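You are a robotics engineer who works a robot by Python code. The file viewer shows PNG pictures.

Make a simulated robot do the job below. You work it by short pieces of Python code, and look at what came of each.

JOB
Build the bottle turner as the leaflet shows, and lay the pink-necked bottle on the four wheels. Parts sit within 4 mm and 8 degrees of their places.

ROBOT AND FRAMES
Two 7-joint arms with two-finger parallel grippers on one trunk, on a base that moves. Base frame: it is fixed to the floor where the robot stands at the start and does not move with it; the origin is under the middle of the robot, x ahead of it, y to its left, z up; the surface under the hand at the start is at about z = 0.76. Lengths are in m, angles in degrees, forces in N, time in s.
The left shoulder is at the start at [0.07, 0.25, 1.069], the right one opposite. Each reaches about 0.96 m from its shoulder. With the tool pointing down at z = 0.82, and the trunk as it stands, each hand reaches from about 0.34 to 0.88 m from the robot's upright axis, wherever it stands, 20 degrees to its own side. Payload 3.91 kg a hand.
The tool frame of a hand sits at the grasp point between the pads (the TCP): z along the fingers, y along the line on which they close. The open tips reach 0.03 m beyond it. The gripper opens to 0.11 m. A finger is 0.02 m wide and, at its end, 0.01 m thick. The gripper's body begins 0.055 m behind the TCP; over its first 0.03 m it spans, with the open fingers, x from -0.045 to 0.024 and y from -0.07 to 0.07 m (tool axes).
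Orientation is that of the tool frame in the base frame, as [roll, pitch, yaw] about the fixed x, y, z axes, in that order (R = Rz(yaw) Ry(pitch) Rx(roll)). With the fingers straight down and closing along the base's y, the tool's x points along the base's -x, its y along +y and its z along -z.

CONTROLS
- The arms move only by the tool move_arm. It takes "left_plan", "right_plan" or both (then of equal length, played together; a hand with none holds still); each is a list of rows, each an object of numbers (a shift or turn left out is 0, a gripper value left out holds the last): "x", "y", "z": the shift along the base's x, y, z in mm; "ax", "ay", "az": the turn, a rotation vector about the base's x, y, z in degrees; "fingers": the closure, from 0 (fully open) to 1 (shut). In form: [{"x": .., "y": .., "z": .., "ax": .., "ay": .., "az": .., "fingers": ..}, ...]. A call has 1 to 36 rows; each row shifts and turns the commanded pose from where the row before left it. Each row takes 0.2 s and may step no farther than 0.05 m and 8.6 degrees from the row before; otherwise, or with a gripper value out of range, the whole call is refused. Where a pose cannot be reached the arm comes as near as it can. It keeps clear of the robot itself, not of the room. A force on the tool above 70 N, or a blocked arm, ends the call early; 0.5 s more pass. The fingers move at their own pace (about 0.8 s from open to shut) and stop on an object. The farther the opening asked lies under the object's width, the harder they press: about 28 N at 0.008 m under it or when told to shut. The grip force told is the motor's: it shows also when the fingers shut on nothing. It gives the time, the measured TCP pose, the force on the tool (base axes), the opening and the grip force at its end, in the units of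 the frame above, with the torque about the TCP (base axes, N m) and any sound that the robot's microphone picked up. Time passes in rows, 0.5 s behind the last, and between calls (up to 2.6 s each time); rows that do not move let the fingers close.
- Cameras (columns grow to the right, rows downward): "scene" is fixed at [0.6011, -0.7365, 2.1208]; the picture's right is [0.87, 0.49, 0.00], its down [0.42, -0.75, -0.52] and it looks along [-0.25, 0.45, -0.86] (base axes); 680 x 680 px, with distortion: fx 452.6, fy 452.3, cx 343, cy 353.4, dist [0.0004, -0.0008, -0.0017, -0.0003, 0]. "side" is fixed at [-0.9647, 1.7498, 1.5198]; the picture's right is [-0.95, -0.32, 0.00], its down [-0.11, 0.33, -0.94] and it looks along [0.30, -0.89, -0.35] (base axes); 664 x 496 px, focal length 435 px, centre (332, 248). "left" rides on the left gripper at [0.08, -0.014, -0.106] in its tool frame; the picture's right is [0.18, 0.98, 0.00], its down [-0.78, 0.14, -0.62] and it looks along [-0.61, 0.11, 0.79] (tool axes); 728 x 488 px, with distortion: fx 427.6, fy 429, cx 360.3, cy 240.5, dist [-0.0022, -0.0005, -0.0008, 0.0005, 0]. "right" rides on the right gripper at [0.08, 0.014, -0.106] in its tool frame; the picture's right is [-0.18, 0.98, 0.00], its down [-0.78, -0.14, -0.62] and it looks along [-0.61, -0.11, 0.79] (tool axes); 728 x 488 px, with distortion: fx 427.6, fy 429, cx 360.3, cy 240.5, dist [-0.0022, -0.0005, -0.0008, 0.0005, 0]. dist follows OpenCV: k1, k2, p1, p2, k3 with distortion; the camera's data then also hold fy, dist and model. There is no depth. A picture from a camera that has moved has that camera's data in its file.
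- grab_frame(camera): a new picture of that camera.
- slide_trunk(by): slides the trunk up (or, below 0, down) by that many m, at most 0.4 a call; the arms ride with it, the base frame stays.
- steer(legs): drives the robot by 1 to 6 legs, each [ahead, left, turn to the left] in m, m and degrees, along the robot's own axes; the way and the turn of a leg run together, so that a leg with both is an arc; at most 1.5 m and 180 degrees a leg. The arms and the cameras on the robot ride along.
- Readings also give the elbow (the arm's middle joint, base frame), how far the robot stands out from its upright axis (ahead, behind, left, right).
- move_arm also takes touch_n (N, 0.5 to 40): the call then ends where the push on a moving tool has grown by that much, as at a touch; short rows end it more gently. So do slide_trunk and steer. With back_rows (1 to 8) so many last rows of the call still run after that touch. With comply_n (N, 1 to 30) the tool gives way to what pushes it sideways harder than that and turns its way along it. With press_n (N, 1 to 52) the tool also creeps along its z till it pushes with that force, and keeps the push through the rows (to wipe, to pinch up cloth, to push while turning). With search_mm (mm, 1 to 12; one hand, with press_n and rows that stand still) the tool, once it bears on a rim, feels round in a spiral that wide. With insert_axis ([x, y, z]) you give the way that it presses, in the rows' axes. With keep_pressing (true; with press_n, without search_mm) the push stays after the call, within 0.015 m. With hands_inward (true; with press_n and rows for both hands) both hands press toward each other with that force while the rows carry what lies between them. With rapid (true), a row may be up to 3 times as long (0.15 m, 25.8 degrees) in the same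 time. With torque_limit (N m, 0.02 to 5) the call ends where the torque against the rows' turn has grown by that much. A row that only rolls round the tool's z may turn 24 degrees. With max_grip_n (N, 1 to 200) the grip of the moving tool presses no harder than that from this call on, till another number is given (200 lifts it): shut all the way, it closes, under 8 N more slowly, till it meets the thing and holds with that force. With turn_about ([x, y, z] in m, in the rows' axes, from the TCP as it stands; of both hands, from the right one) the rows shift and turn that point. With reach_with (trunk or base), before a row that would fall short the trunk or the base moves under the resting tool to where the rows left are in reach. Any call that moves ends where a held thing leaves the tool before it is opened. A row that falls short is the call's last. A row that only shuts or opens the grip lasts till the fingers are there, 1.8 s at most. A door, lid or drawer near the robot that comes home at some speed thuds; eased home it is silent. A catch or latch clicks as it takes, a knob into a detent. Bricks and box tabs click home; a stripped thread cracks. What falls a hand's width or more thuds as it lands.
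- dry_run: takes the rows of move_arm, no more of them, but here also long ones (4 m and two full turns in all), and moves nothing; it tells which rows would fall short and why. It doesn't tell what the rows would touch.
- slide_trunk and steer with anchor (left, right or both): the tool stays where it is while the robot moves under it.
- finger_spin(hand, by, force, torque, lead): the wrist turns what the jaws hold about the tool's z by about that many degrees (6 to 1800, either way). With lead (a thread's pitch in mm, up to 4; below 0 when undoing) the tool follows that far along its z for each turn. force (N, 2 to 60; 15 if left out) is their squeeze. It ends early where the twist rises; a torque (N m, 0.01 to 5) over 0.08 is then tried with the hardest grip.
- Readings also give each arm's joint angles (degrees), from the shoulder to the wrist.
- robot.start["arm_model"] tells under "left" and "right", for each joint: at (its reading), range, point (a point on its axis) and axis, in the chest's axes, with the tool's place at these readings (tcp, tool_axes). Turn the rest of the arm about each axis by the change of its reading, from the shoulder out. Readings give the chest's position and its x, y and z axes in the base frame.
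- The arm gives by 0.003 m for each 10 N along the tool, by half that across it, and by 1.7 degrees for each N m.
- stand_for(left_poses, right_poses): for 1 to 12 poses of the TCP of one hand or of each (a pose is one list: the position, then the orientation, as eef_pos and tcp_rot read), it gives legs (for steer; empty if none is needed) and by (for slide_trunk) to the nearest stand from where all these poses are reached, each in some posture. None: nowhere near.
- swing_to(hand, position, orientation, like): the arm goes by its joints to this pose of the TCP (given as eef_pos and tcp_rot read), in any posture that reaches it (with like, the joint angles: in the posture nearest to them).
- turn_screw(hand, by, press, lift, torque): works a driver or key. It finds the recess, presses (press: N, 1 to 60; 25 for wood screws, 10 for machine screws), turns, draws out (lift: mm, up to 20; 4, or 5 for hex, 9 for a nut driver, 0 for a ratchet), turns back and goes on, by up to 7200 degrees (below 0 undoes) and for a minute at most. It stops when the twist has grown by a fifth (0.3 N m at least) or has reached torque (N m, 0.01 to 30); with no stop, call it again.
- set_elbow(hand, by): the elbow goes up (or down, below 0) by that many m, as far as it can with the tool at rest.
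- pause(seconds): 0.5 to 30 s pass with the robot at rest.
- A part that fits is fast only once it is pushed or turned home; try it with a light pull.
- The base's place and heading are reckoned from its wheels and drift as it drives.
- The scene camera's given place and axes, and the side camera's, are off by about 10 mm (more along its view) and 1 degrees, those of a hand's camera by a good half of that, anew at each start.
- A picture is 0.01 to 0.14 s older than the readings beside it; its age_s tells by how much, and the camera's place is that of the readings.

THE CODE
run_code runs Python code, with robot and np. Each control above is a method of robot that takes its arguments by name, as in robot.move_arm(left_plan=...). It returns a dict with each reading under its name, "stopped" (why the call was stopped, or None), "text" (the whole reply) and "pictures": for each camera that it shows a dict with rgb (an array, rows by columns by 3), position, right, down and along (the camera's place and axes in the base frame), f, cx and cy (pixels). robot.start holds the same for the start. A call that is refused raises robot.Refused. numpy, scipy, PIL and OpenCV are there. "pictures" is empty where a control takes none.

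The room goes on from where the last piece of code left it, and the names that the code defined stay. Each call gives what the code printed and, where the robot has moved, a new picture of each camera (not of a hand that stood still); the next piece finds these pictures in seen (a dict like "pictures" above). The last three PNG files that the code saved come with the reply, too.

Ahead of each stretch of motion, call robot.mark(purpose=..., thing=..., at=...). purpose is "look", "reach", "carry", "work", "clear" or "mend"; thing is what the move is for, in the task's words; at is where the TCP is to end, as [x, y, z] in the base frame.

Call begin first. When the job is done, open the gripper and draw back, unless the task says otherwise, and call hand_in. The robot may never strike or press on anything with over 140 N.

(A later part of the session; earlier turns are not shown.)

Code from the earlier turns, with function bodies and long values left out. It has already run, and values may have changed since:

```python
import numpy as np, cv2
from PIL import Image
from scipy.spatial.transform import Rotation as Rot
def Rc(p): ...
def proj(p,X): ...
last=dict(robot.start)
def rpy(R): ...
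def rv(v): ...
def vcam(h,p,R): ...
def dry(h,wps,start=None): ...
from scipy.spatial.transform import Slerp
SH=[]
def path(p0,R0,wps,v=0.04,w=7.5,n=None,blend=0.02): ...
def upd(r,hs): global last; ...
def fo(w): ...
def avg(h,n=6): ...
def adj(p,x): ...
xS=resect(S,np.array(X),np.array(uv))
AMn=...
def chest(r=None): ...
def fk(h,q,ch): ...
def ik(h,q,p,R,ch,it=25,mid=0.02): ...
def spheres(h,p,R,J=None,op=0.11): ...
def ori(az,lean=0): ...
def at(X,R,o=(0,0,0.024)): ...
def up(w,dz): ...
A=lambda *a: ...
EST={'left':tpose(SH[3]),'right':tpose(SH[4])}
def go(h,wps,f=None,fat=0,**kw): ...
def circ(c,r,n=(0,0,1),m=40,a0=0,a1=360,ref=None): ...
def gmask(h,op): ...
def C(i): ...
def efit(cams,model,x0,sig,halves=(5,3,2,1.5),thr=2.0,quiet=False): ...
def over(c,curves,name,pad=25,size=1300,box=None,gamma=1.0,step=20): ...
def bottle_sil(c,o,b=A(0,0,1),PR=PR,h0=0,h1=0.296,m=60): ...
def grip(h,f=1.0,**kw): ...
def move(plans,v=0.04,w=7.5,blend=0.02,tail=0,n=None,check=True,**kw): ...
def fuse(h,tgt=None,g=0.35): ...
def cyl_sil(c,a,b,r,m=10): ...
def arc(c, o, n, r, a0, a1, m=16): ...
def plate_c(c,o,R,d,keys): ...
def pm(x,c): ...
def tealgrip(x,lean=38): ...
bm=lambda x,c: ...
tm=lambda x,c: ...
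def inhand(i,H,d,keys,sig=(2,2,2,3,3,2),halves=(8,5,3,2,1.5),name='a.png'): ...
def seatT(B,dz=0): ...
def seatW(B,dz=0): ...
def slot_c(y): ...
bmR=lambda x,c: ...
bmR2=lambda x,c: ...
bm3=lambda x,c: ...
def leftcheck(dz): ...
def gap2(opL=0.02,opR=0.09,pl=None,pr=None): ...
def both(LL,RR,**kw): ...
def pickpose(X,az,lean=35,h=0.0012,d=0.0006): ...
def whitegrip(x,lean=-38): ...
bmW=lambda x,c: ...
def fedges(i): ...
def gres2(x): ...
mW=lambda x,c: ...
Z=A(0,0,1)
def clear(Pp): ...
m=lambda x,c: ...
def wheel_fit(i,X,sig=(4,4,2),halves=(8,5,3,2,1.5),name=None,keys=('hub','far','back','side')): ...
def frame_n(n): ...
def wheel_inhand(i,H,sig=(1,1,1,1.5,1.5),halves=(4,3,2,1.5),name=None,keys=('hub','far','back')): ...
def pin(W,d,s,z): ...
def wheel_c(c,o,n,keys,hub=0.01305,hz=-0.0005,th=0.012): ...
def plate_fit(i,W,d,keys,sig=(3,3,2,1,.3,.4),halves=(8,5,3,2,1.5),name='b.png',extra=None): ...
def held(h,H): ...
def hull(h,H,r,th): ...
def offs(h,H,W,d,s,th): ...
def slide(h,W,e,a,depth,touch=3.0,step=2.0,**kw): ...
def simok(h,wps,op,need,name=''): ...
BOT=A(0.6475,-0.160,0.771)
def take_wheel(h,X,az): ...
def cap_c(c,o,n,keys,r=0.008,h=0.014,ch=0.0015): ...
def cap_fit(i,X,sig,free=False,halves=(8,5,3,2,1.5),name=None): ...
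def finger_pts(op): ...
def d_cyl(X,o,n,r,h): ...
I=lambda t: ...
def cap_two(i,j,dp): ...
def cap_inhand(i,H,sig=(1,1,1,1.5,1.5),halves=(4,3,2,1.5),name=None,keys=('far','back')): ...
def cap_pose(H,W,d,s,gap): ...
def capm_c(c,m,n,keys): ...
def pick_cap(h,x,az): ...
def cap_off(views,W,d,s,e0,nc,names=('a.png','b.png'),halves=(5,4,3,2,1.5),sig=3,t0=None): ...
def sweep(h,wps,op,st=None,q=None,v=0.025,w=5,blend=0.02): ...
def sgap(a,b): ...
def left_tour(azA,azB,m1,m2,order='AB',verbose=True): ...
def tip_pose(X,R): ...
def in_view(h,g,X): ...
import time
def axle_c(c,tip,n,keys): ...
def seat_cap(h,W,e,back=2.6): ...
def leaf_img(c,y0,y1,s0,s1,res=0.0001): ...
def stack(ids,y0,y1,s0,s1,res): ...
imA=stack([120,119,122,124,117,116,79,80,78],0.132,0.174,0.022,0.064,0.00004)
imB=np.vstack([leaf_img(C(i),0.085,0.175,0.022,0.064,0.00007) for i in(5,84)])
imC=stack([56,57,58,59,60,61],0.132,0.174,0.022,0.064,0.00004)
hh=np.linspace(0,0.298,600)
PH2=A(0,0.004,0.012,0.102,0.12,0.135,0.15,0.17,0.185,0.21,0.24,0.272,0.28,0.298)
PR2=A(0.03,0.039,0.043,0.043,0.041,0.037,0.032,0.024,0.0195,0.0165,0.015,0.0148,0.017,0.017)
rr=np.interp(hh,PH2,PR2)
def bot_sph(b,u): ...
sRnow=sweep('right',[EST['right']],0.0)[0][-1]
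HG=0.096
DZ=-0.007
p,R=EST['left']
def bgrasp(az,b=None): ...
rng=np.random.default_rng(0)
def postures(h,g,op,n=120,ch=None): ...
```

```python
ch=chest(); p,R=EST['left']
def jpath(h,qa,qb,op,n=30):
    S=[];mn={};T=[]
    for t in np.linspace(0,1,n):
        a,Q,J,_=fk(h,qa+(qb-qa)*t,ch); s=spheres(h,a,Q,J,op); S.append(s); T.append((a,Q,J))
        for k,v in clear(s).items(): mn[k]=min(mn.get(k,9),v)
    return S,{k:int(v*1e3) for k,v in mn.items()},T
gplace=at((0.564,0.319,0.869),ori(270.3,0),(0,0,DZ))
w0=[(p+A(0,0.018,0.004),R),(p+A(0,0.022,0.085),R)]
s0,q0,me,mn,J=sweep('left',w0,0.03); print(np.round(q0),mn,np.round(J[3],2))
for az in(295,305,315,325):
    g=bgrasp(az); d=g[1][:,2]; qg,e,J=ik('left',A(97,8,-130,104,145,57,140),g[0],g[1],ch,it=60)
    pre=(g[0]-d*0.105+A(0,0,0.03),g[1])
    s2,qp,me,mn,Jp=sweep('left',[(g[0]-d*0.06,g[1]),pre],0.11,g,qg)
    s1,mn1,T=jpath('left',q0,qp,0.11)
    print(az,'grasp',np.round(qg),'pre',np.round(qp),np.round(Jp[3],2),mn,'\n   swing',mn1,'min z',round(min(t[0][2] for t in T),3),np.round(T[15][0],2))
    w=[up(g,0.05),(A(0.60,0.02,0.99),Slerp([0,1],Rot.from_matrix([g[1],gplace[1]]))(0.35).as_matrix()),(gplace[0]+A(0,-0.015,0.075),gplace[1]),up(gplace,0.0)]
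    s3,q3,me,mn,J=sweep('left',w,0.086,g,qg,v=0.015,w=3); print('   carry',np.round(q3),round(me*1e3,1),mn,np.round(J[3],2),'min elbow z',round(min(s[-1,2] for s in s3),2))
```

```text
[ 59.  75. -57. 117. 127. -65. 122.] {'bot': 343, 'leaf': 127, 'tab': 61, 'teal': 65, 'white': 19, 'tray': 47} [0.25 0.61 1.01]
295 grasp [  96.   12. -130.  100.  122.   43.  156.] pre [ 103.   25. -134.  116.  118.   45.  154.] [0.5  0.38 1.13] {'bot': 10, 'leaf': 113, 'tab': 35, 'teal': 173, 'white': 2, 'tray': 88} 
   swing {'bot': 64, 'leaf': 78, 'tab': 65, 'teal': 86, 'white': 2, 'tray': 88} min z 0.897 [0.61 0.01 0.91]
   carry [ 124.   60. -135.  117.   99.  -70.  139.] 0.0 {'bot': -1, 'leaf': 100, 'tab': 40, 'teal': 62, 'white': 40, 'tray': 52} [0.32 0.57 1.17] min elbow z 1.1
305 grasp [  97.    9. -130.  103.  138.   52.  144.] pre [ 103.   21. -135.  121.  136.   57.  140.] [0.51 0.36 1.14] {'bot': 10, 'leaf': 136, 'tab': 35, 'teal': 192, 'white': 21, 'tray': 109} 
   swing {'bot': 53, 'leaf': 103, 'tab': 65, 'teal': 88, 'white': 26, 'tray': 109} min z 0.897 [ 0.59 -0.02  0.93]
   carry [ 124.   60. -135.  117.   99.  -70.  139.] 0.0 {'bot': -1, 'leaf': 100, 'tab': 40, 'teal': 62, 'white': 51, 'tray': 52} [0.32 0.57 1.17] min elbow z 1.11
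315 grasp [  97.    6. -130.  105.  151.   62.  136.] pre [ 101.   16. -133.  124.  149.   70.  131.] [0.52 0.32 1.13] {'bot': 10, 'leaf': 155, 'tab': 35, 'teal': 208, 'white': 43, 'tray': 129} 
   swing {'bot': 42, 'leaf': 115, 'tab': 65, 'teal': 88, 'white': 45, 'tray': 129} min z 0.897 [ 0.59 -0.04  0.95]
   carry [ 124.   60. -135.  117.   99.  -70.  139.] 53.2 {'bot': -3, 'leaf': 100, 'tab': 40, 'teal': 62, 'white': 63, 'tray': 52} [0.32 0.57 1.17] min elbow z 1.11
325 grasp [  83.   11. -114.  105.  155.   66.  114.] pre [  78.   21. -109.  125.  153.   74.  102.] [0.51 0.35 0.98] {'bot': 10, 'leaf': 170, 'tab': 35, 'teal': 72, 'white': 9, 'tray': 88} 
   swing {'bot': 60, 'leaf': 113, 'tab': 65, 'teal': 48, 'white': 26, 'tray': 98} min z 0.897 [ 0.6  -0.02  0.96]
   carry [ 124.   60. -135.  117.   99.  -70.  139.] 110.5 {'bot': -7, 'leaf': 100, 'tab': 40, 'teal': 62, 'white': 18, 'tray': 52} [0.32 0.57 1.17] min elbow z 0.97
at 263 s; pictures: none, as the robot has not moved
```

```python
azG=308; g=bgrasp(azG); d=g[1][:,2]; qg,e,J=ik('left',A(95,9,-127,104,141,54,139),g[0],g[1],ch,it=60)
preB=(g[0]-d*0.10+A(0,0,0.035),g[1])
s2,qp,me,mn,Jp=sweep('left',[(g[0]-d*0.06+A(0,0,0.003),g[1]),preB],0.11,g,qg); print(np.round(qg),np.round(qp),mn)
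s1,mn1,T=jpath('left',q0,qp,0.11); print(mn1)
s3,ql,me,mn,J=sweep('left',[up(g,0.05)],0.086,g,qg)
qe,e,J=ik('left',A(100,65,-100,117,95,-88,139),*up(gplace,0.05),ch,it=60); print(np.round(ql),np.round(qe))
s4,mn4,T4=jpath('left',ql,qe,0.086,n=16); print(mn4)
SB=[]
for a,Q,J in T4:
    b=bot_sph(a+Q@A(-HG,0,DZ),Q[:,0]); SB.append(b); print(np.round(a,3),np.round(Q[:,0],2),np.round(J[3],2),{k:int(v*1e3) for k,v in clear(b).items() if k!='bot'})
ALL=np.vstack(s0+s1+s2+s3+s4+SB)
pR,RR_=EST['right']; ends=A(A(0.565,0.117,0.869),A(0.563,0.415,0.88))
for X in[(0.38,0.10,0.83),(0.36,0.16,0.78),(0.37,0.2,0.76),(0.36,-0.05,0.83),(0.38,-0.12,0.85),(0.40,-0.2,0.85),(0.42,-0.25,0.87)]:
    for head,tilt in((22,47),(50,47),(70,47),(50,20)):
        Rr=ori(head,-tilt)@rv([0,0,-90]); w=[(pR+A(-0.012,0,0.02),RR_),(A(0.40,0.11+(X[1]-0.11)*0.3,0.845),Slerp([0,1],Rot.from_matrix([RR_,Rr]))(0.5).as_matrix()),(A(*X),Rr)]
        s,q,me,mn,J=sweep('right',w,0.0); print(X,head,tilt,np.round(q).astype(int),round(me*1e3),mn['bot'],mn['tab'],'gap',int(sgap(s[-1],ALL)*1e3),in_view('right',w[-1],ends),dry('right',w)['text'][:75])
```

```text
[  95.   10. -128.  104.  142.   53.  139.] [ 101.   21. -131.  122.  141.   59.  135.] {'bot': 10, 'leaf': 143, 'tab': 35, 'teal': 187, 'white': 26, 'tray': 114}
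{'bot': 51, 'leaf': 107, 'tab': 70, 'teal': 89, 'white': 36, 'tray': 122}
[ 101.   11. -126.  107.  147.   52.  137.] [102.  67. -99. 117.  95. -90. 140.]
{'bot': 3, 'leaf': 86, 'tab': 85, 'teal': 95, 'white': 10, 'tray': 85}
[ 0.652 -0.166  0.917] [-0. -0.  1.] [0.53 0.29 1.13] {'leaf': 209, 'tab': 24, 'teal': 498, 'white': 263, 'tray': 316}
[ 0.648 -0.158  0.919] [ 0.02 -0.05  1.  ] [0.52 0.31 1.13] {'leaf': 201, 'tab': 26, 'teal': 487, 'white': 252, 'tray': 305}
[ 0.642 -0.148  0.921] [ 0.03 -0.12  0.99] [0.52 0.34 1.13] {'leaf': 189, 'tab': 29, 'teal': 472, 'white': 236, 'tray': 290}
[ 0.636 -0.133  0.921] [ 0.03 -0.19  0.98] [0.51 0.36 1.13] {'leaf': 173, 'tab': 30, 'teal': 452, 'white': 216, 'tray': 271}
[ 0.63  -0.115  0.921] [ 0.02 -0.27  0.96] [0.5  0.39 1.13] {'leaf': 155, 'tab': 31, 'teal': 428, 'white': 193, 'tray': 248}
[ 0.624 -0.092  0.919] [-0.   -0.35  0.94] [0.49 0.41 1.13] {'leaf': 134, 'tab': 32, 'teal': 401, 'white': 165, 'tray': 221}
[ 0.619 -0.066  0.916] [-0.03 -0.43  0.9 ] [0.48 0.43 1.13] {'leaf': 111, 'tab': 32, 'teal': 369, 'white': 133, 'tray': 191}
[ 0.614 -0.036  0.912] [-0.05 -0.52  0.85] [0.46 0.45 1.12] {'leaf': 89, 'tab': 31, 'teal': 333, 'white': 97, 'tray': 156}
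[ 0.61  -0.002  0.907] [-0.08 -0.61  0.79] [0.45 0.47 1.12] {'leaf': 73, 'tab': 32, 'teal': 294, 'white': 58, 'tray': 119}
[0.607 0.035 0.903] [-0.1  -0.7   0.71] [0.43 0.49 1.12] {'leaf': 69, 'tab': 33, 'teal': 252, 'white': 15, 'tray': 82}
[0.604 0.077 0.899] [-0.11 -0.78  0.62] [0.41 0.51 1.12] {'leaf': 72, 'tab': 36, 'teal': 207, 'white': -30, 'tray': 47}
[0.6   0.121 0.897] [-0.11 -0.85  0.52] [0.39 0.53 1.11] {'leaf': 78, 'tab': 41, 'teal': 160, 'white': -32, 'tray': 28}
[0.595 0.168 0.896] [-0.1  -0.91  0.4 ] [0.37 0.55 1.11] {'leaf': 87, 'tab': 49, 'teal': 114, 'white': -11, 'tray': 35}
[0.588 0.218 0.898] [-0.08 -0.96  0.27] [0.35 0.56 1.11] {'leaf': 99, 'tab': 60, 'teal': 73, 'white': 10, 'tray': 46}
[0.578 0.268 0.904] [-0.04 -0.99  0.14] [0.33 0.58 1.1 ] {'leaf': 117, 'tab': 74, 'teal': 45, 'white': 33, 'tray': 60}
[0.564 0.319 0.912] [ 0.01 -1.   -0.  ] [0.31 0.59 1.1 ] {'leaf': 140, 'tab': 92, 'teal': 17, 'white': 31, 'tray': 78}
Traceback (most recent call last):
  File "code121", line 17, in <module>
    s,q,me,mn,J=sweep('right',w,0.0); print(X,head,tilt,np.round(q).astype(int),round(me*1e3),mn['bot'],mn['tab'],'gap',int(sgap(s[-1],ALL)*1e3),in_view('right',w[-1],ends),dry('right',w)['text'][:75])
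                                                                                                                                                 ~~~~~~~^^^^^^^^^^^^^^^^^^^^
  File "code105", line 7, in in_view
    c=vcam(h,*g); uv=proj(c,X); M=gmask(h,0.0); ok=[]
  File "code3", line 14, in vcam
    c=dict(P[h]); c['position']=p+R@CAM[h][0]; M=R@CAM[h][1]
           ~^^^
TypeError: list indices must be integers or slices, not str
at 263 s; pictures: none, as the robot has not moved
```

```python
P=robot.start['pictures']
def carry_path(g,ql,gend,qe,arch=0.075,n=9):
    """joint-straight path from the lifted grasp to gend, arched upward"""
    _,_,T=jpath('left',ql,qe,0.086,n=n); gl=up(g,0.05); out=[]
    e0=gl[0]-T[0][0]; e1=gend[0]-T[-1][0]
    r0=Rot.from_matrix(gl[1]@T[0][1].T).as_rotvec(degrees=True); r1=Rot.from_matrix(gend[1]@T[-1][1].T).as_rotvec(degrees=True)
    for t,(a,Q,J) in zip(np.linspace(0,1,n),T):
        out.append((a+e0*(1-t)+e1*t+A(-0.01,0,arch)*np.sin(np.pi*t**1.3),rv(r0*(1-t)+r1*t)@Q))
    return out
wc=carry_path(g,ql,up(gplace,0.05),qe)
q=qg.copy(); s4=[]; SB=[]
for k,(a,Q) in enumerate(path(*g,wc,v=0.012,w=2.5,blend=0.01)):
    q,e,J=ik('left',q,a,Q,ch); s=spheres('left',a,Q,J,0.086); s4.append(s); b=bot_sph(a+Q@A(-HG,0,DZ),Q[:,0]); SB.append(b)
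    if k%4==0: print(np.round(a,3),np.round(q).astype(int),round(e*1e3),round(J[3][2],2),{k:int(v*1e3) for k,v in clear(b).items() if k in('leaf','white','teal')},{k:int(v*1e3) for k,v in clear(s).items() if k in('leaf','white')})
ALL=np.vstack(s0+s1+s2+s4[::2]+SB[::2])
for X in[(0.38,0.10,0.83),(0.36,0.16,0.78),(0.36,-0.05,0.83),(0.38,-0.12,0.85),(0.40,-0.2,0.85)]:
    for head,tilt in((22,47),(50,47),(70,47),(50,20)):
        Rr=ori(head,-tilt)@rv([0,0,-90]); w=[(pR+A(-0.012,0,0.02),RR_),(A(0.40,0.11+(X[1]-0.11)*0.3,0.845),Slerp([0,1],Rot.from_matrix([RR_,Rr]))(0.5).as_matrix()),(A(*X),Rr)]
        s,q,me,mn,J=sweep('right',w,0.0); print(X,head,tilt,np.round(q).astype(int),round(me*1e3),mn['bot'],mn['tab'],'gap',int(sgap(s[-1],ALL)*1e3),in_view('right',w[-1],ends),dry('right',w)['text'][:75])
```

```text
[ 0.652 -0.166  0.872] [  96   10 -128  104  142   53  139] 0 1.09 {'leaf': 203, 'teal': 497, 'white': 263} {'leaf': 155, 'white': 48}
[ 0.651 -0.164  0.914] [ 101   11 -126  107  147   52  138] 0 1.13 {'leaf': 208, 'teal': 497, 'white': 262} {'leaf': 166, 'white': 79}
[ 0.643 -0.152  0.933] [ 105   15 -126  109  142   39  142] 0 1.16 {'leaf': 196, 'teal': 479, 'white': 243} {'leaf': 160, 'white': 94}
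[ 0.632 -0.13   0.951] [ 109   20 -126  111  135   25  146] 0 1.18 {'leaf': 178, 'teal': 451, 'white': 213} {'leaf': 155, 'white': 106}
[ 0.621 -0.099  0.966] [ 111   27 -121  113  127    9  150] 0 1.18 {'leaf': 157, 'teal': 415, 'white': 176} {'leaf': 151, 'white': 120}
[ 0.61  -0.061  0.976] [ 108   35 -113  114  123  -10  148] 0 1.17 {'leaf': 134, 'teal': 372, 'white': 133} {'leaf': 149, 'white': 142}
[ 0.603 -0.015  0.98 ] [ 109   41 -110  114  125  -25  142] 0 1.17 {'leaf': 117, 'teal': 324, 'white': 87} {'leaf': 145, 'white': 132}
[0.598 0.031 0.977] [ 113   44 -112  115  125  -35  140] 0 1.17 {'leaf': 112, 'teal': 274, 'white': 45} {'leaf': 137, 'white': 119}
[0.594 0.078 0.97 ] [ 116   48 -114  115  124  -44  138] 0 1.18 {'leaf': 115, 'teal': 227, 'white': 19} {'leaf': 128, 'white': 101}
[0.591 0.124 0.96 ] [ 119   50 -117  115  121  -51  136] 0 1.19 {'leaf': 117, 'teal': 181, 'white': 20} {'leaf': 126, 'white': 73}
[0.587 0.17  0.949] [ 122   53 -121  116  118  -57  136] 0 1.19 {'leaf': 119, 'teal': 138, 'white': 37} {'leaf': 123, 'white': 61}
[0.582 0.215 0.937] [ 124   55 -125  116  114  -63  136] 0 1.19 {'leaf': 122, 'teal': 100, 'white': 43} {'leaf': 121, 'white': 72}
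[0.575 0.26  0.926] [ 127   58 -128  116  110  -69  137] 0 1.19 {'leaf': 129, 'teal': 62, 'white': 50} {'leaf': 121, 'white': 90}
[0.567 0.305 0.915] [ 129   60 -132  117  105  -74  137] 0 1.19 {'leaf': 137, 'teal': 26, 'white': 39} {'leaf': 123, 'white': 117}
(0.38, 0.1, 0.83) 22 47 [  88  -10 -109  131 -144  102   31] 0 46 18 gap 25 [True, False] right hand would fall short: row 3 (row 3: the arm would meet the robot's b
(0.38, 0.1, 0.83) 50 47 [  95   -1 -114  136 -154   75   14] 0 53 17 gap 29 [False, False] every row is in reach
(0.38, 0.1, 0.83) 70 47 [  90   10 -112  136 -154   56  -11] 0 53 17 gap 14 [False, False] every row is in reach
(0.38, 0.1, 0.83) 50 20 [  93    0 -102  126 -115   74   -9] 0 53 17 gap 10 [False, False] every row is in reach
(0.36, 0.16, 0.78) 22 47 [  75  -16 -111  120 -153  105   25] 0 45 17 gap -19 [False, False] right hand would fall short: row 3 (row 3: the arm would meet the robot's b
(0.36, 0.16, 0.78) 50 47 [  91  -13 -119  126 -156   75   19] 0 45 17 gap 24 [False, False] every row is in reach
(0.36, 0.16, 0.78) 70 47 [  82    0 -114  126 -159   59  -10] 0 53 17 gap 29 [False, False] every row is in reach
(0.36, 0.16, 0.78) 50 20 [  88  -10 -106  117 -120   74   -6] 0 46 17 gap 25 [False, False] every row is in reach
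(0.36, -0.05, 0.83) 22 47 [  96    2 -124  144 -152  103   45] 76 54 17 gap 71 [False, False] right hand would fall short: row 3 (row 3: the arm would meet the robot's b
(0.36, -0.05, 0.83) 50 47 [  94   25 -126  144 -164   75    9] 119 54 17 gap 96 [True, False] right hand would fall short: row 3 (row 3: joint 4 at its end (1 is at the 
(0.36, -0.05, 0.83) 70 47 [  75   44 -106  144 -154   55  -37] 89 54 17 gap 96 [True, False] right hand would fall short: row 3 (row 3: joint 4 at its end (1 is at the 
(0.36, -0.05, 0.83) 50 20 [  97   21 -110  144 -122   71   -7] 30 54 17 gap 68 [False, False] right hand would fall short: row 3 (row 3: joint 4 at its end (1 is at the 
(0.38, -0.12, 0.85) 22 47 [ 111   17 -136  144 -160   90   45] 163 54 17 gap 105 [False, False] right hand would fall short: row 3 (row 3: joint 4 at its end (1 is at the 
(0.38, -0.12, 0.85) 50 47 [  85   59 -114  144 -162   60  -21] 169 54 17 gap 105 [False, False] right hand would fall short: row 3 (row 3: joint 4 at its end (1 is at the 
(0.38, -0.12, 0.85) 70 47 [  95   62 -121  144 -144   36  -46] 112 54 18 gap 103 [True, False] right hand would fall short: row 3 (row 3: joint 4 at its end (1 is at the 
(0.38, -0.12, 0.85) 50 20 [ 104   39 -114  144 -117   65  -21] 76 54 17 gap 74 [False, False] right hand would fall short: row 3 (row 3: joint 4 at its end (1 is at the 
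(0.4, -0.2, 0.85) 22 47 [ 100   65 -134  144 -164   74    4] 209 55 17 gap 126 [False, False] right hand would fall short: row 3 (row 3: joint 4 at its end (1 is at the 
(0.4, -0.2, 0.85) 50 47 [  90   83 -118  144 -147   40  -46] 155 55 17 gap 126 [False, False] right hand would fall short: row 3 (row 3: joint 4 at its end (1 is at the 
(0.4, -0.2, 0.85) 70 47 [ 106   80 -130  144 -112   29  -88] 106 55 17 gap 127 [True, False] right hand would fall short: row 2, 3 (row 2: joint 4 at its end (1 is at t
(0.4, -0.2, 0.85) 50 20 [ 112   59 -124  144 -113   59  -43] 86 55 17 gap 98 [False, False] right hand would fall short: row 3 (row 3: joint 4 at its end (1 is at the
at 263 s; pictures: scene, side
```

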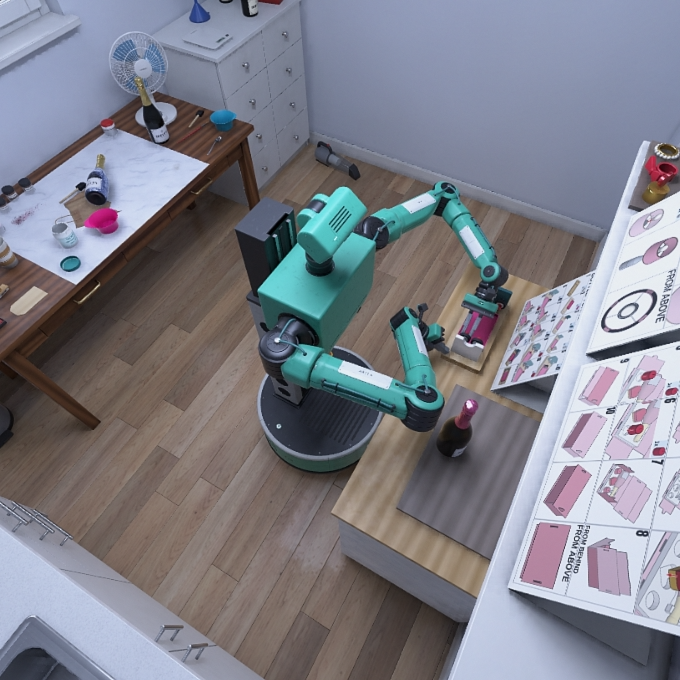

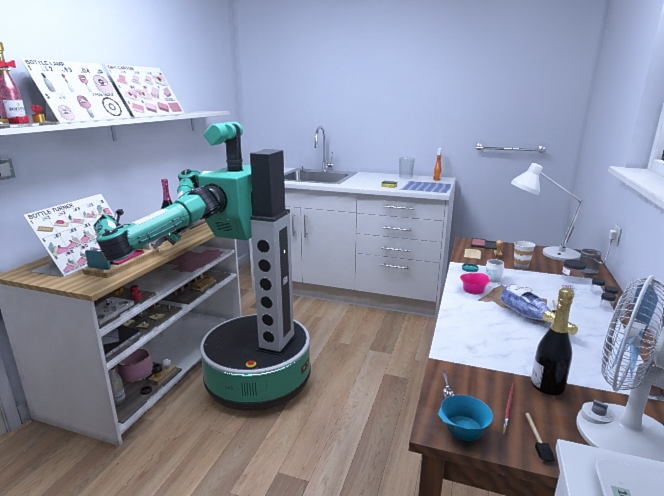

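```python
from scipy.spatial import cKDTree
qR=np.array(last['right_joint angles'],float); rg=AMn['right']['rg']; Mk=cv2.dilate(gmask('right',0.0).astype(np.uint8),np.ones((25,25),np.uint8)); cand=[]
ALLs=ALL[ALL[:,0]<0.66]; 
def vis(a,Q,X):
    c=vcam('right',a,Q); cc=(X-c['position'])@Rc(c); uv=cc[:,:2]/cc[:,2:]*428+[360,240]
    return [bool(z>0 and 15<u<713 and 15<v<473 and not Mk[int(v),int(u)]) for (u,v),z in zip(uv,cc[:,2])],c['position']
t0=time.time()
while time.time()-t0<25:
    q=qR+rng.normal(0,1,7)*A(25,20,20,18,35,30,60)
    if (q<rg[:,0]+6).any() or (q>rg[:,1]-6).any(): continue
    a,Q,J,_=fk('right',q,ch)
    if a[0]>0.55 or J[5][0]<0.28 or a[0]<0.28: continue
    v,cp=vis(a,Q,ends)
    if not all(v) or cp[2]<0.84 or cp[0]<0.26: continue
    s=spheres('right',a,Q,J,0.0); cl=clear(s)
    if min(cl.values())<0.03: continue
    gp=sgap(s,ALLs)
    if gp<0.045: continue
    ang=np.degrees(np.arccos(abs((ends-cp)[:,1])/np.linalg.norm(ends-cp,axis=1)))
    cand.append((np.linalg.norm((q-qR)*A(1,1,1,1,.5,.5,.3)),q,a,Q,cp,gp,ang))
cand.sort(key=lambda t:t[0]); print(len(cand))
for t in cand[:25]: print(round(t[0]),np.round(t[1]).astype(int),np.round(t[2],2),'z',np.round(t[3][:,2],2),'cam',np.round(t[4],2),int(t[5]*1e3),np.round(t[6]),round(np.linalg.norm(Rot.from_matrix(t[3]@RR_.T).as_rotvec(degrees=True))))
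```

```text
78
42 [ 100   14  -85  136 -156   57  -19] [0.42 0.14 1.09] z [ 0.41  0.89 -0.2 ] cam [0.3  0.08 1.1 ] 47 [84. 46.] 59
46 [ 106    4  -72  125 -130  102   52] [0.48 0.1  1.15] z [ 0.82  0.38 -0.44] cam [0.41 0.12 1.26] 50 [90. 54.] 54
46 [ 115   15  -85  138 -142   78   48] [0.45 0.09 1.13] z [ 0.72  0.64 -0.26] cam [0.35 0.07 1.22] 67 [84. 49.] 44
47 [ 107    7  -72  131 -131   77   16] [0.41 0.14 1.15] z [ 0.56  0.74 -0.37] cam [0.31 0.12 1.23] 57 [89. 56.] 34
50 [ 107    2  -71  122 -116   94   78] [0.44 0.13 1.12] z [ 0.63  0.44 -0.65] cam [0.42 0.11 1.25] 46 [90. 53.] 75
51 [ 103   20  -88  135 -101   51  -24] [0.38 0.08 0.99] z [ 0.05  0.66 -0.75] cam [0.31 0.05 1.1 ] 56 [79. 43.] 49
51 [ 111   21  -80  133 -127   55    3] [0.44 0.1  1.14] z [ 0.44  0.81 -0.38] cam [0.34 0.07 1.21] 69 [83. 49.] 39
51 [ 100   12  -65  123 -132   97   48] [0.53 0.06 1.18] z [ 0.81  0.41 -0.41] cam [0.47 0.06 1.3 ] 47 [83. 50.] 63
53 [  98    5  -67  132 -124   77  -48] [0.39 0.14 1.12] z [ 0.4   0.77 -0.49] cam [0.27 0.09 1.14] 47 [86. 50.] 61
53 [  99    6  -73  130 -110   94  -64] [0.42 0.08 1.05] z [ 0.48  0.4  -0.78] cam [0.29 0.05 1.08] 58 [79. 43.] 72
53 [ 118   -1  -80  123 -121  103  116] [0.46 0.11 1.13] z [ 0.85  0.24 -0.47] cam [0.41 0.07 1.25] 48 [84. 50.] 105
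53 [ 114   21  -77  136 -135   84   57] [0.48 0.04 1.18] z [ 0.81  0.53 -0.24] cam [0.39 0.03 1.28] 89 [79. 48.] 59
53 [ 115   29  -92  131 -152   39   18] [0.5  0.08 1.16] z [ 0.48  0.87 -0.14] cam [0.39 0.03 1.21] 55 [78. 44.] 49
54 [ 120    7  -75  111 -109   66    7] [0.48 0.18 1.22] z [ 0.54  0.67 -0.5 ] cam [0.38 0.17 1.32] 63 [84. 63.] 28
54 [ 116   13  -87  134 -109   63  -62] [0.4  0.09 1.04] z [ 0.38  0.58 -0.72] cam [0.28 0.03 1.08] 63 [76. 42.] 78
55 [ 125    8  -81  130 -129   84   98] [0.44 0.11 1.18] z [ 0.79  0.54 -0.29] cam [0.38 0.07 1.29] 88 [84. 52.] 85
55 [ 117   14  -72  109 -112   69   11] [0.54 0.12 1.26] z [ 0.65  0.62 -0.44] cam [0.45 0.12 1.35] 92 [90. 59.] 34
55 [ 103    9  -67  122 -103   63   57] [0.4  0.15 1.15] z [ 0.2   0.8  -0.57] cam [0.42 0.11 1.28] 46 [89. 54.] 76
56 [ 113   -3  -65  101 -121   90    9] [0.52 0.18 1.26] z [ 0.73  0.47 -0.49] cam [0.43 0.21 1.35] 75 [80. 67.] 27
56 [ 131   14  -85  135 -129   84   61] [0.44 0.07 1.18] z [ 0.84  0.49 -0.23] cam [0.34 0.07 1.27] 110 [84. 53.] 50
57 [ 116   10  -64  127 -133   83   13] [0.43 0.11 1.28] z [ 0.72  0.68 -0.13] cam [0.3  0.1  1.33] 146 [88. 59.] 41
57 [  96    0  -58  126 -122   85   66] [0.4  0.16 1.18] z [ 0.43  0.77 -0.47] cam [0.39 0.1  1.3 ] 50 [88. 56.] 78
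57 [ 115   11  -94  134 -100   58  -92] [0.37 0.08 0.97] z [ 0.19  0.46 -0.87] cam [ 0.29 -0.01  1.02] 50 [68. 36.] 106
58 [ 119    4  -70  114 -110   66   84] [0.42 0.19 1.22] z [ 0.46  0.75 -0.48] cam [0.42 0.13 1.34] 60 [89. 59.] 89
58 [  93   22  -70  133 -125   51  -43] [0.44 0.11 1.13] z [ 0.27  0.91 -0.31] cam [0.33 0.04 1.16] 61 [78. 44.] 60
at 263 s; pictures: none, as the robot has not moved
```

```python
t=cand[5]; gR=(t[2],t[3]); print(np.round(t[1]),gR[0])
pR,RR_=EST['right']; wR=[(pR+A(0,-0.001,0.04),RR_),gR]
s,q,me,mn,J=sweep('right',wR,0.0,v=0.01,w=3,blend=0.012); print(np.round(q),me,mn,'gap',sgap(s[-1],ALL),'to left now',sgap(np.vstack(s),np.vstack(s0)),dry('right',wR)['text'][:150])
assert sgap(s[-1],ALL)>0.04 and sgap(np.vstack(s),np.vstack(s0))>0.025 and 'every row' in dry('right',wR)['text']
p,R=EST['left']
robot.mark(purpose='clear',thing='cap',at=[float(v) for v in p+A(0,0.022,0.095)])
r=grip('left',fo(0.028)); fuse('left'); p,R=EST['left']
w0=[(p+A(0,0.019,0.004),R),(p+A(0,0.022,0.095),R)]
r=move({'left':(w0,0.0,0.45),'right':(wR,None,0)},blend=0.012)
```

```text
[ 103.   20.  -88.  135. -101.   51.  -24.] [0.3784 0.0789 0.9921]
[ 102.   20.  -87.  135. -101.   52.  -24.] 9.102713358208578e-07 {'bot': 55, 'leaf': 190, 'tab': 15, 'teal': 237, 'white': 15, 'tray': 61} gap 0.0562811586312588 to left now 0.07772182803701286 every row is in reach
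t 264.4 stopped: None base [0.0705, -0.0226, 0.0] chest z 1.0664
  left [0.5431, 0.2194, 0.8529] [179.8, -51.5, -89.5] F [-0.5, -0.2, 0.4] T [-0.02, 0.0, -0.03] op 0.0277 g 0.0 
    q [52.4, 72.4, -61.6, 117.0, 120.6, -56.7, 118.1] elb [0.2546, 0.6012, 0.9933]
  * left_mean force [0.13, -0.5, -0.22]
  * right_mean force [-0.29, -5.21, 25.96]
  * right_still pressing with 25
  * left joints allow a turn about the tool's z of [300.0, -50.0]
shot 135 left
   left err mm [ 0.2 -0.1  0.3] deg [-0.   -0.    0.01]
shot 136 left
t 267.5 stopped: None base [0.0705, -0.0227, 0.0] chest z 1.0661
  left [0.5449, 0.2429, 0.9472] [179.9, -51.5, -89.4] F [-0.4, 0.0, -0.5] T [-0.01, 0.02, -0.01] op 0.1101 g 0.1 
    q [59.5, 75.6, -55.1, 117.8, 126.9, -65.6, 123.7] elb [0.2457, 0.61, 1.0186]
  right [0.3788, 0.0808, 0.9833] [143.1, -17.9, 154.7] F [0.4, 0.2, -0.1] T [0.02, 0.03, 0.0] op 0.0001 g 21.4 
    q [101.3, 18.5, -87.0, 135.3, -101.8, 53.0, -23.4] elb [0.5191, -0.3828, 1.142]
  * left joints allow a turn about the tool's z of [310.0, -50.0]
  * right joints allow a turn about the tool's z of [200.0, -150.0]
shot 137 left
   left err mm [ 0.3  1.3 -0.8] deg [ 0.02 -0.07  0.14]
shot 138 right
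   right err mm [ 0.6  2.1 -9.1] deg [-0.76  0.5   0.37]
at 268 s; pictures: scene, right, left, side
```

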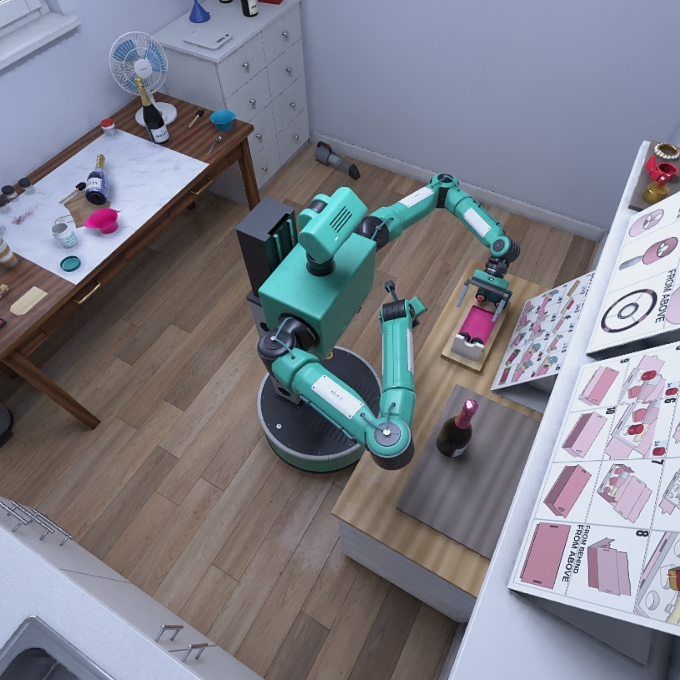

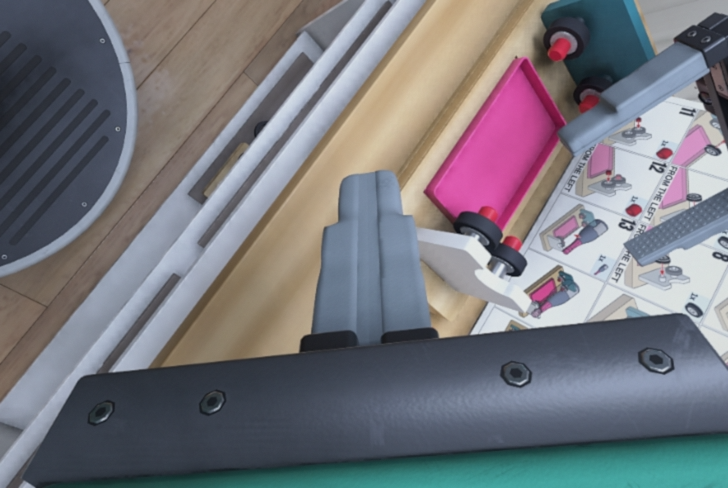

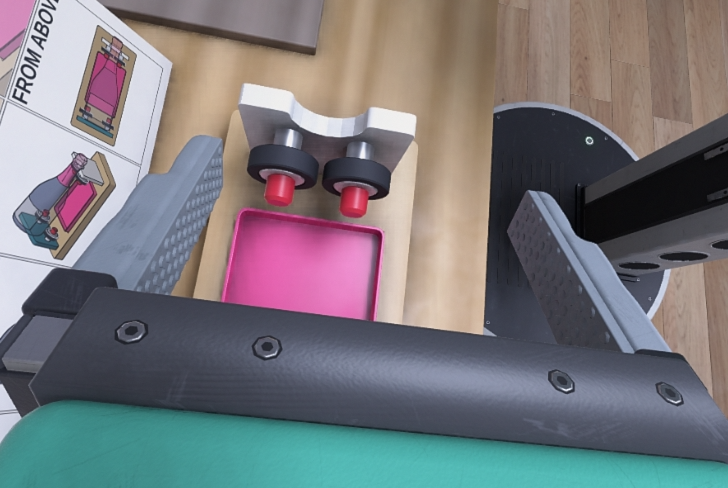

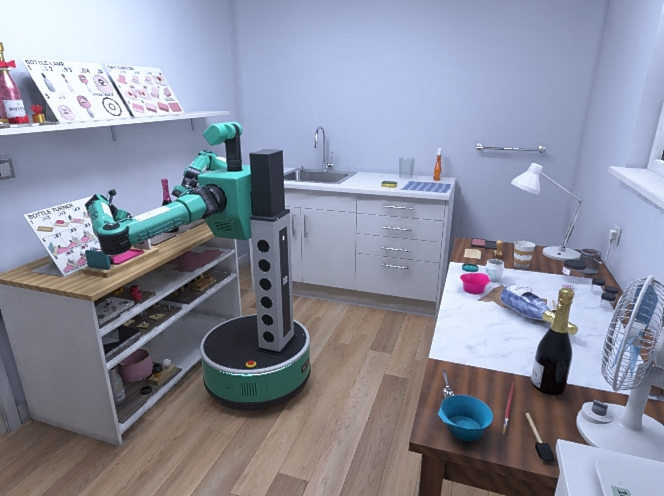

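```python
im=leaf_img(C(137),0.085,0.26,0.015,0.075,0.00012); Image.fromarray((255*(im/255.)**0.8).astype(np.uint8)).save('a.png')
cs=adj(avg('scene',5),xS); over(cs,bottle_sil(cs,BOT,Z),'b.png',size=700,step=0)
ch=chest(); q0=np.array(last['left_joint angles'],float)
qg,e,J=ik('left',qg,g[0],g[1],ch,it=30)
s2,qp,me,mn,Jp=sweep('left',[(g[0]-d*0.06+A(0,0,0.003),g[1]),preB],0.11,g,qg); print(np.round(qg),np.round(qp),mn)
s1,mn1,T=jpath('left',q0,qp,0.11); sRnow=sweep('right',[EST['right']],0.0)[0][-1]; print(mn1,sgap(sRnow,np.vstack(s1)))
F110=finger_pts(0.11)[::5]; mm={}
for a,Q,J in T:
    for k,v in clear(np.c_[F110@Q.T+a,np.zeros(len(F110))]).items(): mm[k]=min(mm.get(k,9),round(float(v),3))
print(mm); print([np.round(t[0],3) for t in T[::4]],preB[0],rpy(preB[1]))
```

```text
[  95.   10. -128.  104.  142.   54.  138.] [ 101.   21. -131.  122.  141.   59.  134.] {'bot': 10, 'leaf': 143, 'tab': 35, 'teal': 187, 'white': 26, 'tray': 114}
{'bot': 51, 'leaf': 113, 'tab': 70, 'teal': 90, 'white': 37, 'tray': 122} 0.05224479498901296
{'bot': 0.033, 'leaf': 0.125, 'tab': 0.11, 'teal': 0.171, 'white': 0.054, 'tray': 0.126}
solution.py:74: UserWarning: Gimbal lock detected. Setting third angle to zero since it is not possible to uniquely determine all angles.
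[array([0.54 , 0.245, 0.949]), array([0.568, 0.162, 0.95 ]), array([0.584, 0.086, 0.954]), array([0.591, 0.02 , 0.956]), array([ 0.592, -0.033,  0.95 ]), array([ 0.589, -0.071,  0.937]), array([ 0.587, -0.09 ,  0.92 ]), array([ 0.589, -0.09 ,  0.905])] [ 0.5902 -0.0867  0.902 ] [128. -90.   0.]
at 268 s; pictures: a.png, b.png
```

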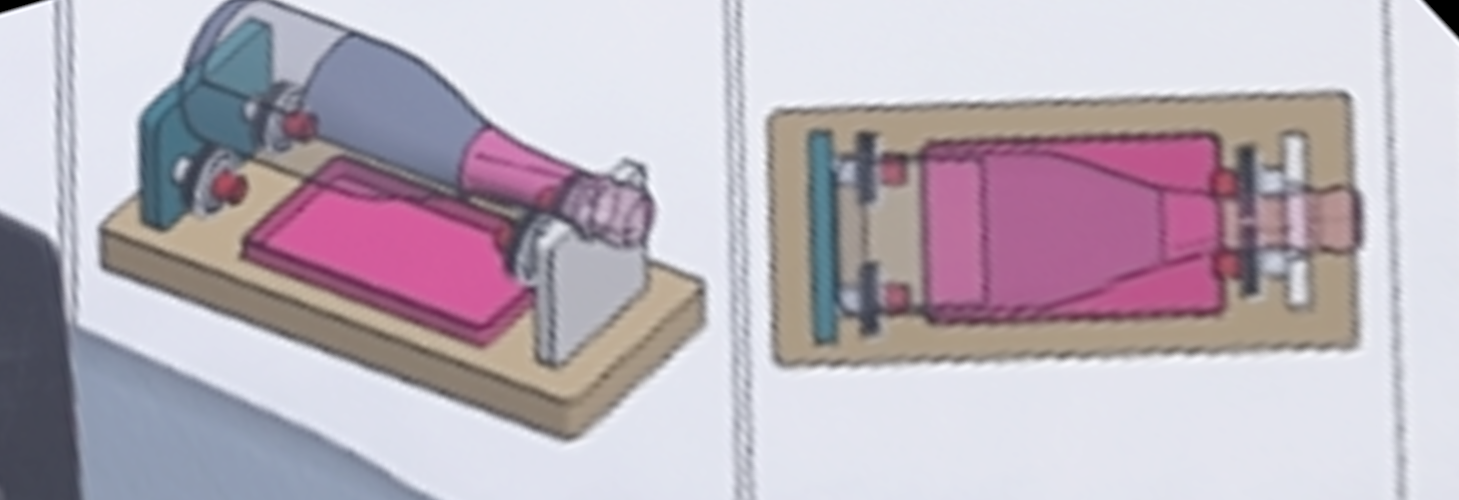

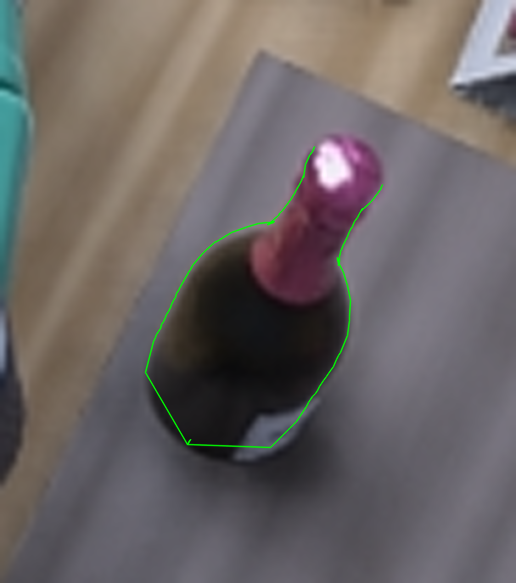

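```python
preB=(g[0]-d*0.105+A(0,0,0.03),ori(azG,-85))
s2,qp,me,mn,Jp=sweep('left',[(g[0]-d*0.06+A(0,0,0.003),g[1]),preB],0.11,g,qg); print(np.round(qp),mn)
s1,mn1,T=jpath('left',q0,qp,0.11); print(mn1,sgap(sRnow,np.vstack(s1)))
assert min(mn1.values())>30 and sgap(sRnow,np.vstack(s1))>0.04
robot.mark(purpose='reach',thing='pink-necked bottle',at=[float(v) for v in g[0]])
r=upd(robot.swing_to(hand='left',position=[float(v) for v in preB[0]],orientation=[float(v) for v in rpy(preB[1])],like=[float(v) for v in qp]),['left'])
fuse('left',preB); iB=len(SH)-1
c=C(iB); over(c,bottle_sil(c,BOT,Z,h1=0.16)+[circ(BOT,0.034,Z)],'a.png',box=(100,0,650,340),gamma=0.6)
```

```text
[ 104.   20. -132.  124.  147.   56.  133.] {'bot': 10, 'leaf': 143, 'tab': 35, 'teal': 188, 'white': 26, 'tray': 114}
{'bot': 50, 'leaf': 121, 'tab': 72, 'teal': 95, 'white': 46, 'tray': 130} 0.045238163656060495
t 270.8 stopped: None base [0.0705, -0.0226, 0.0] chest z 1.0689
  left [0.5858, -0.0843, 0.8966] [-178.7, -84.9, -53.5] F [-0.2, 0.0, -0.1] T [-0.02, 0.04, 0.0] op 0.1101 g 0.1 
    q [103.2, 21.2, -131.6, 124.4, 146.4, 56.0, 131.9] elb [0.5088, 0.3592, 1.1417]
shot 139 left
   left err mm [-0.5 -0.2 -0.1] deg [ 0.1  -0.12 -0.1 ]
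at 271 s; pictures: scene, left, side, a.png
```

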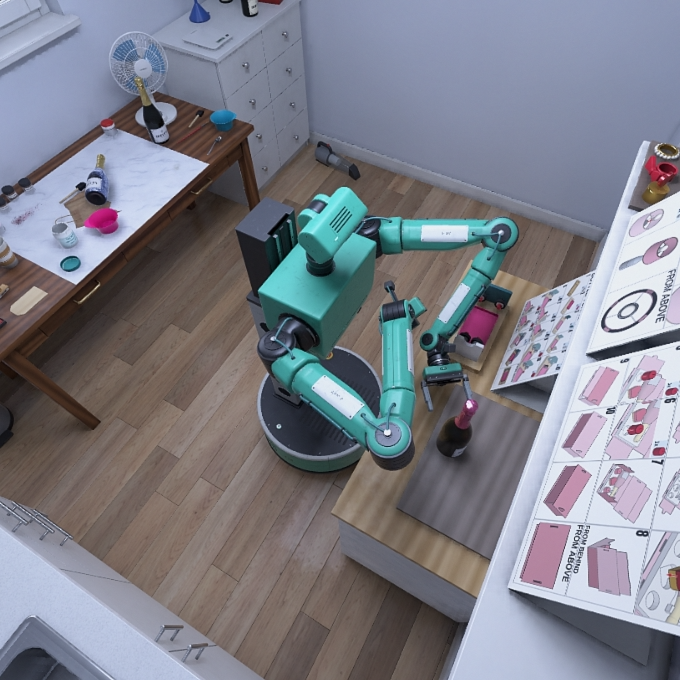

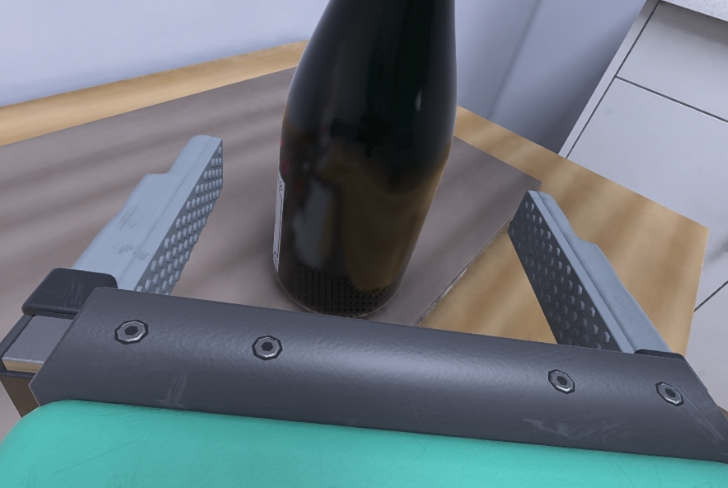

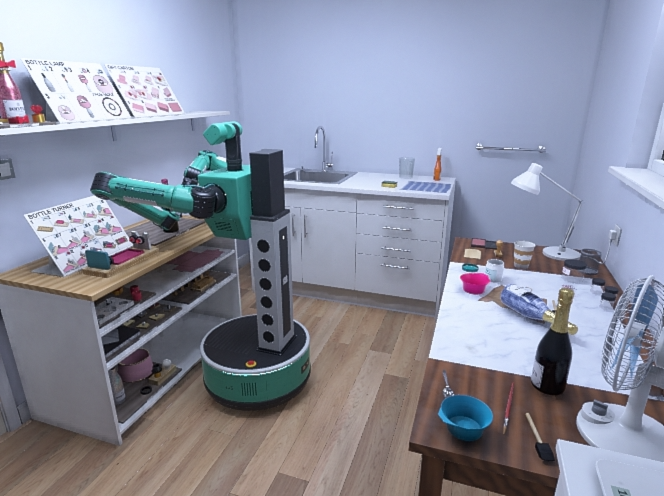

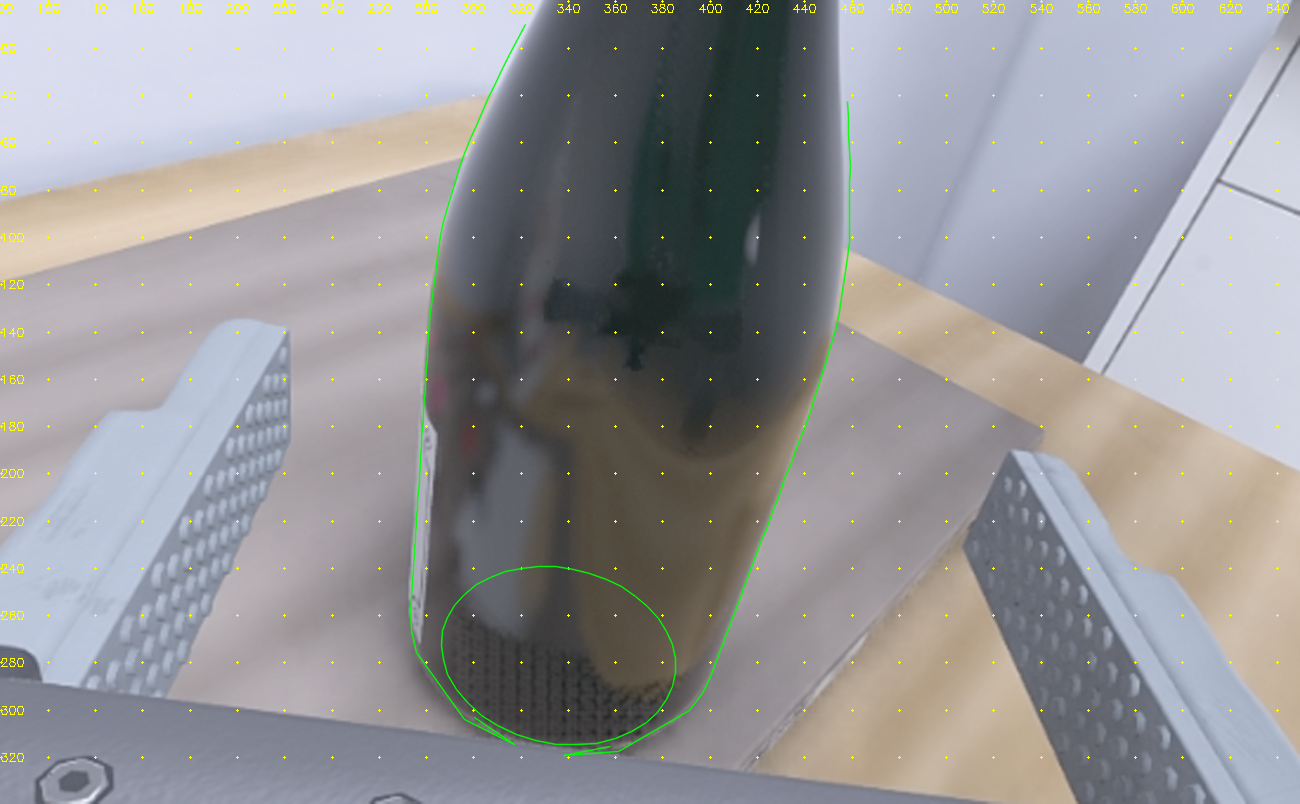

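```python
use=[]
for i in range(40,len(SH)):
    c=C(i); S2=np.vstack(cyl_sil(c,BOT+A(0,0,0.022),BOT+A(0,0,0.098),0.043,12))
    if ((S2-c['position'])@c['along']).max()<0.03: continue
    uv=proj(c,S2); fr=(S2-c['position'])@c['along']>0.03
    ok=[bool(f and 5<u<722 and 5<v<482 and not c['mask'][int(v),int(u)]) for (u,v),f in zip(uv,fr)]
    if sum(ok)>=3: use.append((i,sum(ok[:12]),sum(ok[12:])))
print(use)
def m(x,c):
    b=A(x[0],x[1],771.6)/1e3; return [k for k in cyl_sil(c,b+A(0,0,0.022),b+A(0,0,0.098),x[2]/1e3,16)]
for ids in([139],[139,88],[139,126],[139,88,90,126,128]):
    x=efit([C(i) for i in ids],m,[647.5,-160,43],[3,3,1.0 if len(ids)>1 else 0.01],halves=(8,5,3,2))
c=C(139); over(c,m(x,c),'a.png',gamma=0.6,size=900)
```

```text
[(52, 6, 5), (55, 4, 7), (56, 12, 12), (57, 12, 12), (58, 12, 12), (59, 12, 12), (60, 12, 12), (61, 12, 12), (68, 11, 7), (69, 6, 2), (70, 6, 6), (74, 0, 11), (88, 0, 11), (89, 0, 6), (90, 0, 6), (126, 6, 0), (139, 12, 12)]
fit [ 650.9  -168.38   43.  ] sd [0.24 0.39 0.01] n 26 med px 0.14
fit [ 647.49 -162.91   41.6 ] sd [0.1  0.09 0.07] n 43 med px 0.15
fit [ 649.64 -162.34   43.79] sd [0.39 0.73 0.13] n 40 med px 0.19
fit [ 648.51 -160.81   43.27] sd [0.09 0.08 0.06] n 59 med px 0.30
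at 271 s; pictures: a.png
```

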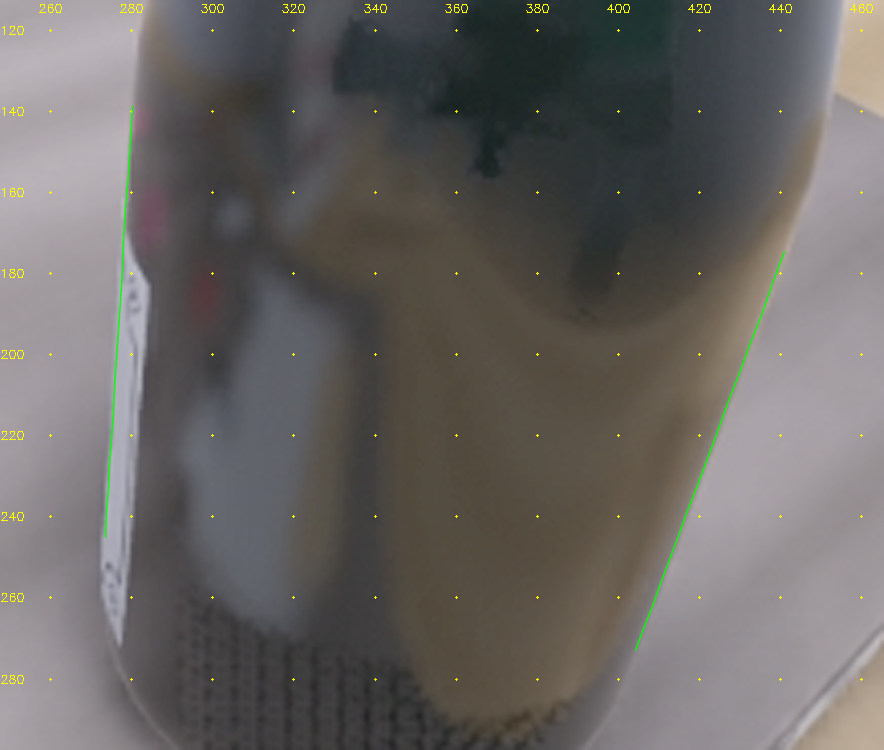

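```python
BOT=A(0.6484,-0.1608,0.772); DZ=-0.006; HG=0.096
g=bgrasp(azG); d=g[1][:,2]; w=[(g[0]-d*0.06+A(0,0,0.003),g[1]),g]
s2,qg,me,mn,J=sweep('left',w,0.11); print(np.round(qg),mn)
r=go('left',w,v=0.022); iG=len(SH)-1
c=C(iG); over(c,bottle_sil(c,BOT,Z,h0=0.05,h1=0.2),'a.png',box=(100,0,650,340),gamma=0.6)
```

```text
[  94.   10. -127.  104.  142.   53.  138.] {'bot': 6, 'leaf': 143, 'tab': 35, 'teal': 185, 'white': 26, 'tray': 114}
t 273.1 stopped: None base [0.0705, -0.0227, 0.0] chest z 1.0649
  left [0.6519, -0.1652, 0.867] [159.5, -89.8, -31.3] F [0.3, -0.6, -0.1] T [-0.01, -0.01, 0.0] op 0.1101 g 0.0 
    q [90.7, 13.5, -121.6, 105.1, 142.2, 49.9, 131.3] elb [0.5342, 0.3036, 1.0563]
  * left joints allow a turn about the tool's z of [330.0, -100.0]
shot 140 left
   left err mm [ 0.3  0.7 -1. ] deg [0.1  0.14 0.18]
at 273 s; pictures: scene, left, side, a.png
```

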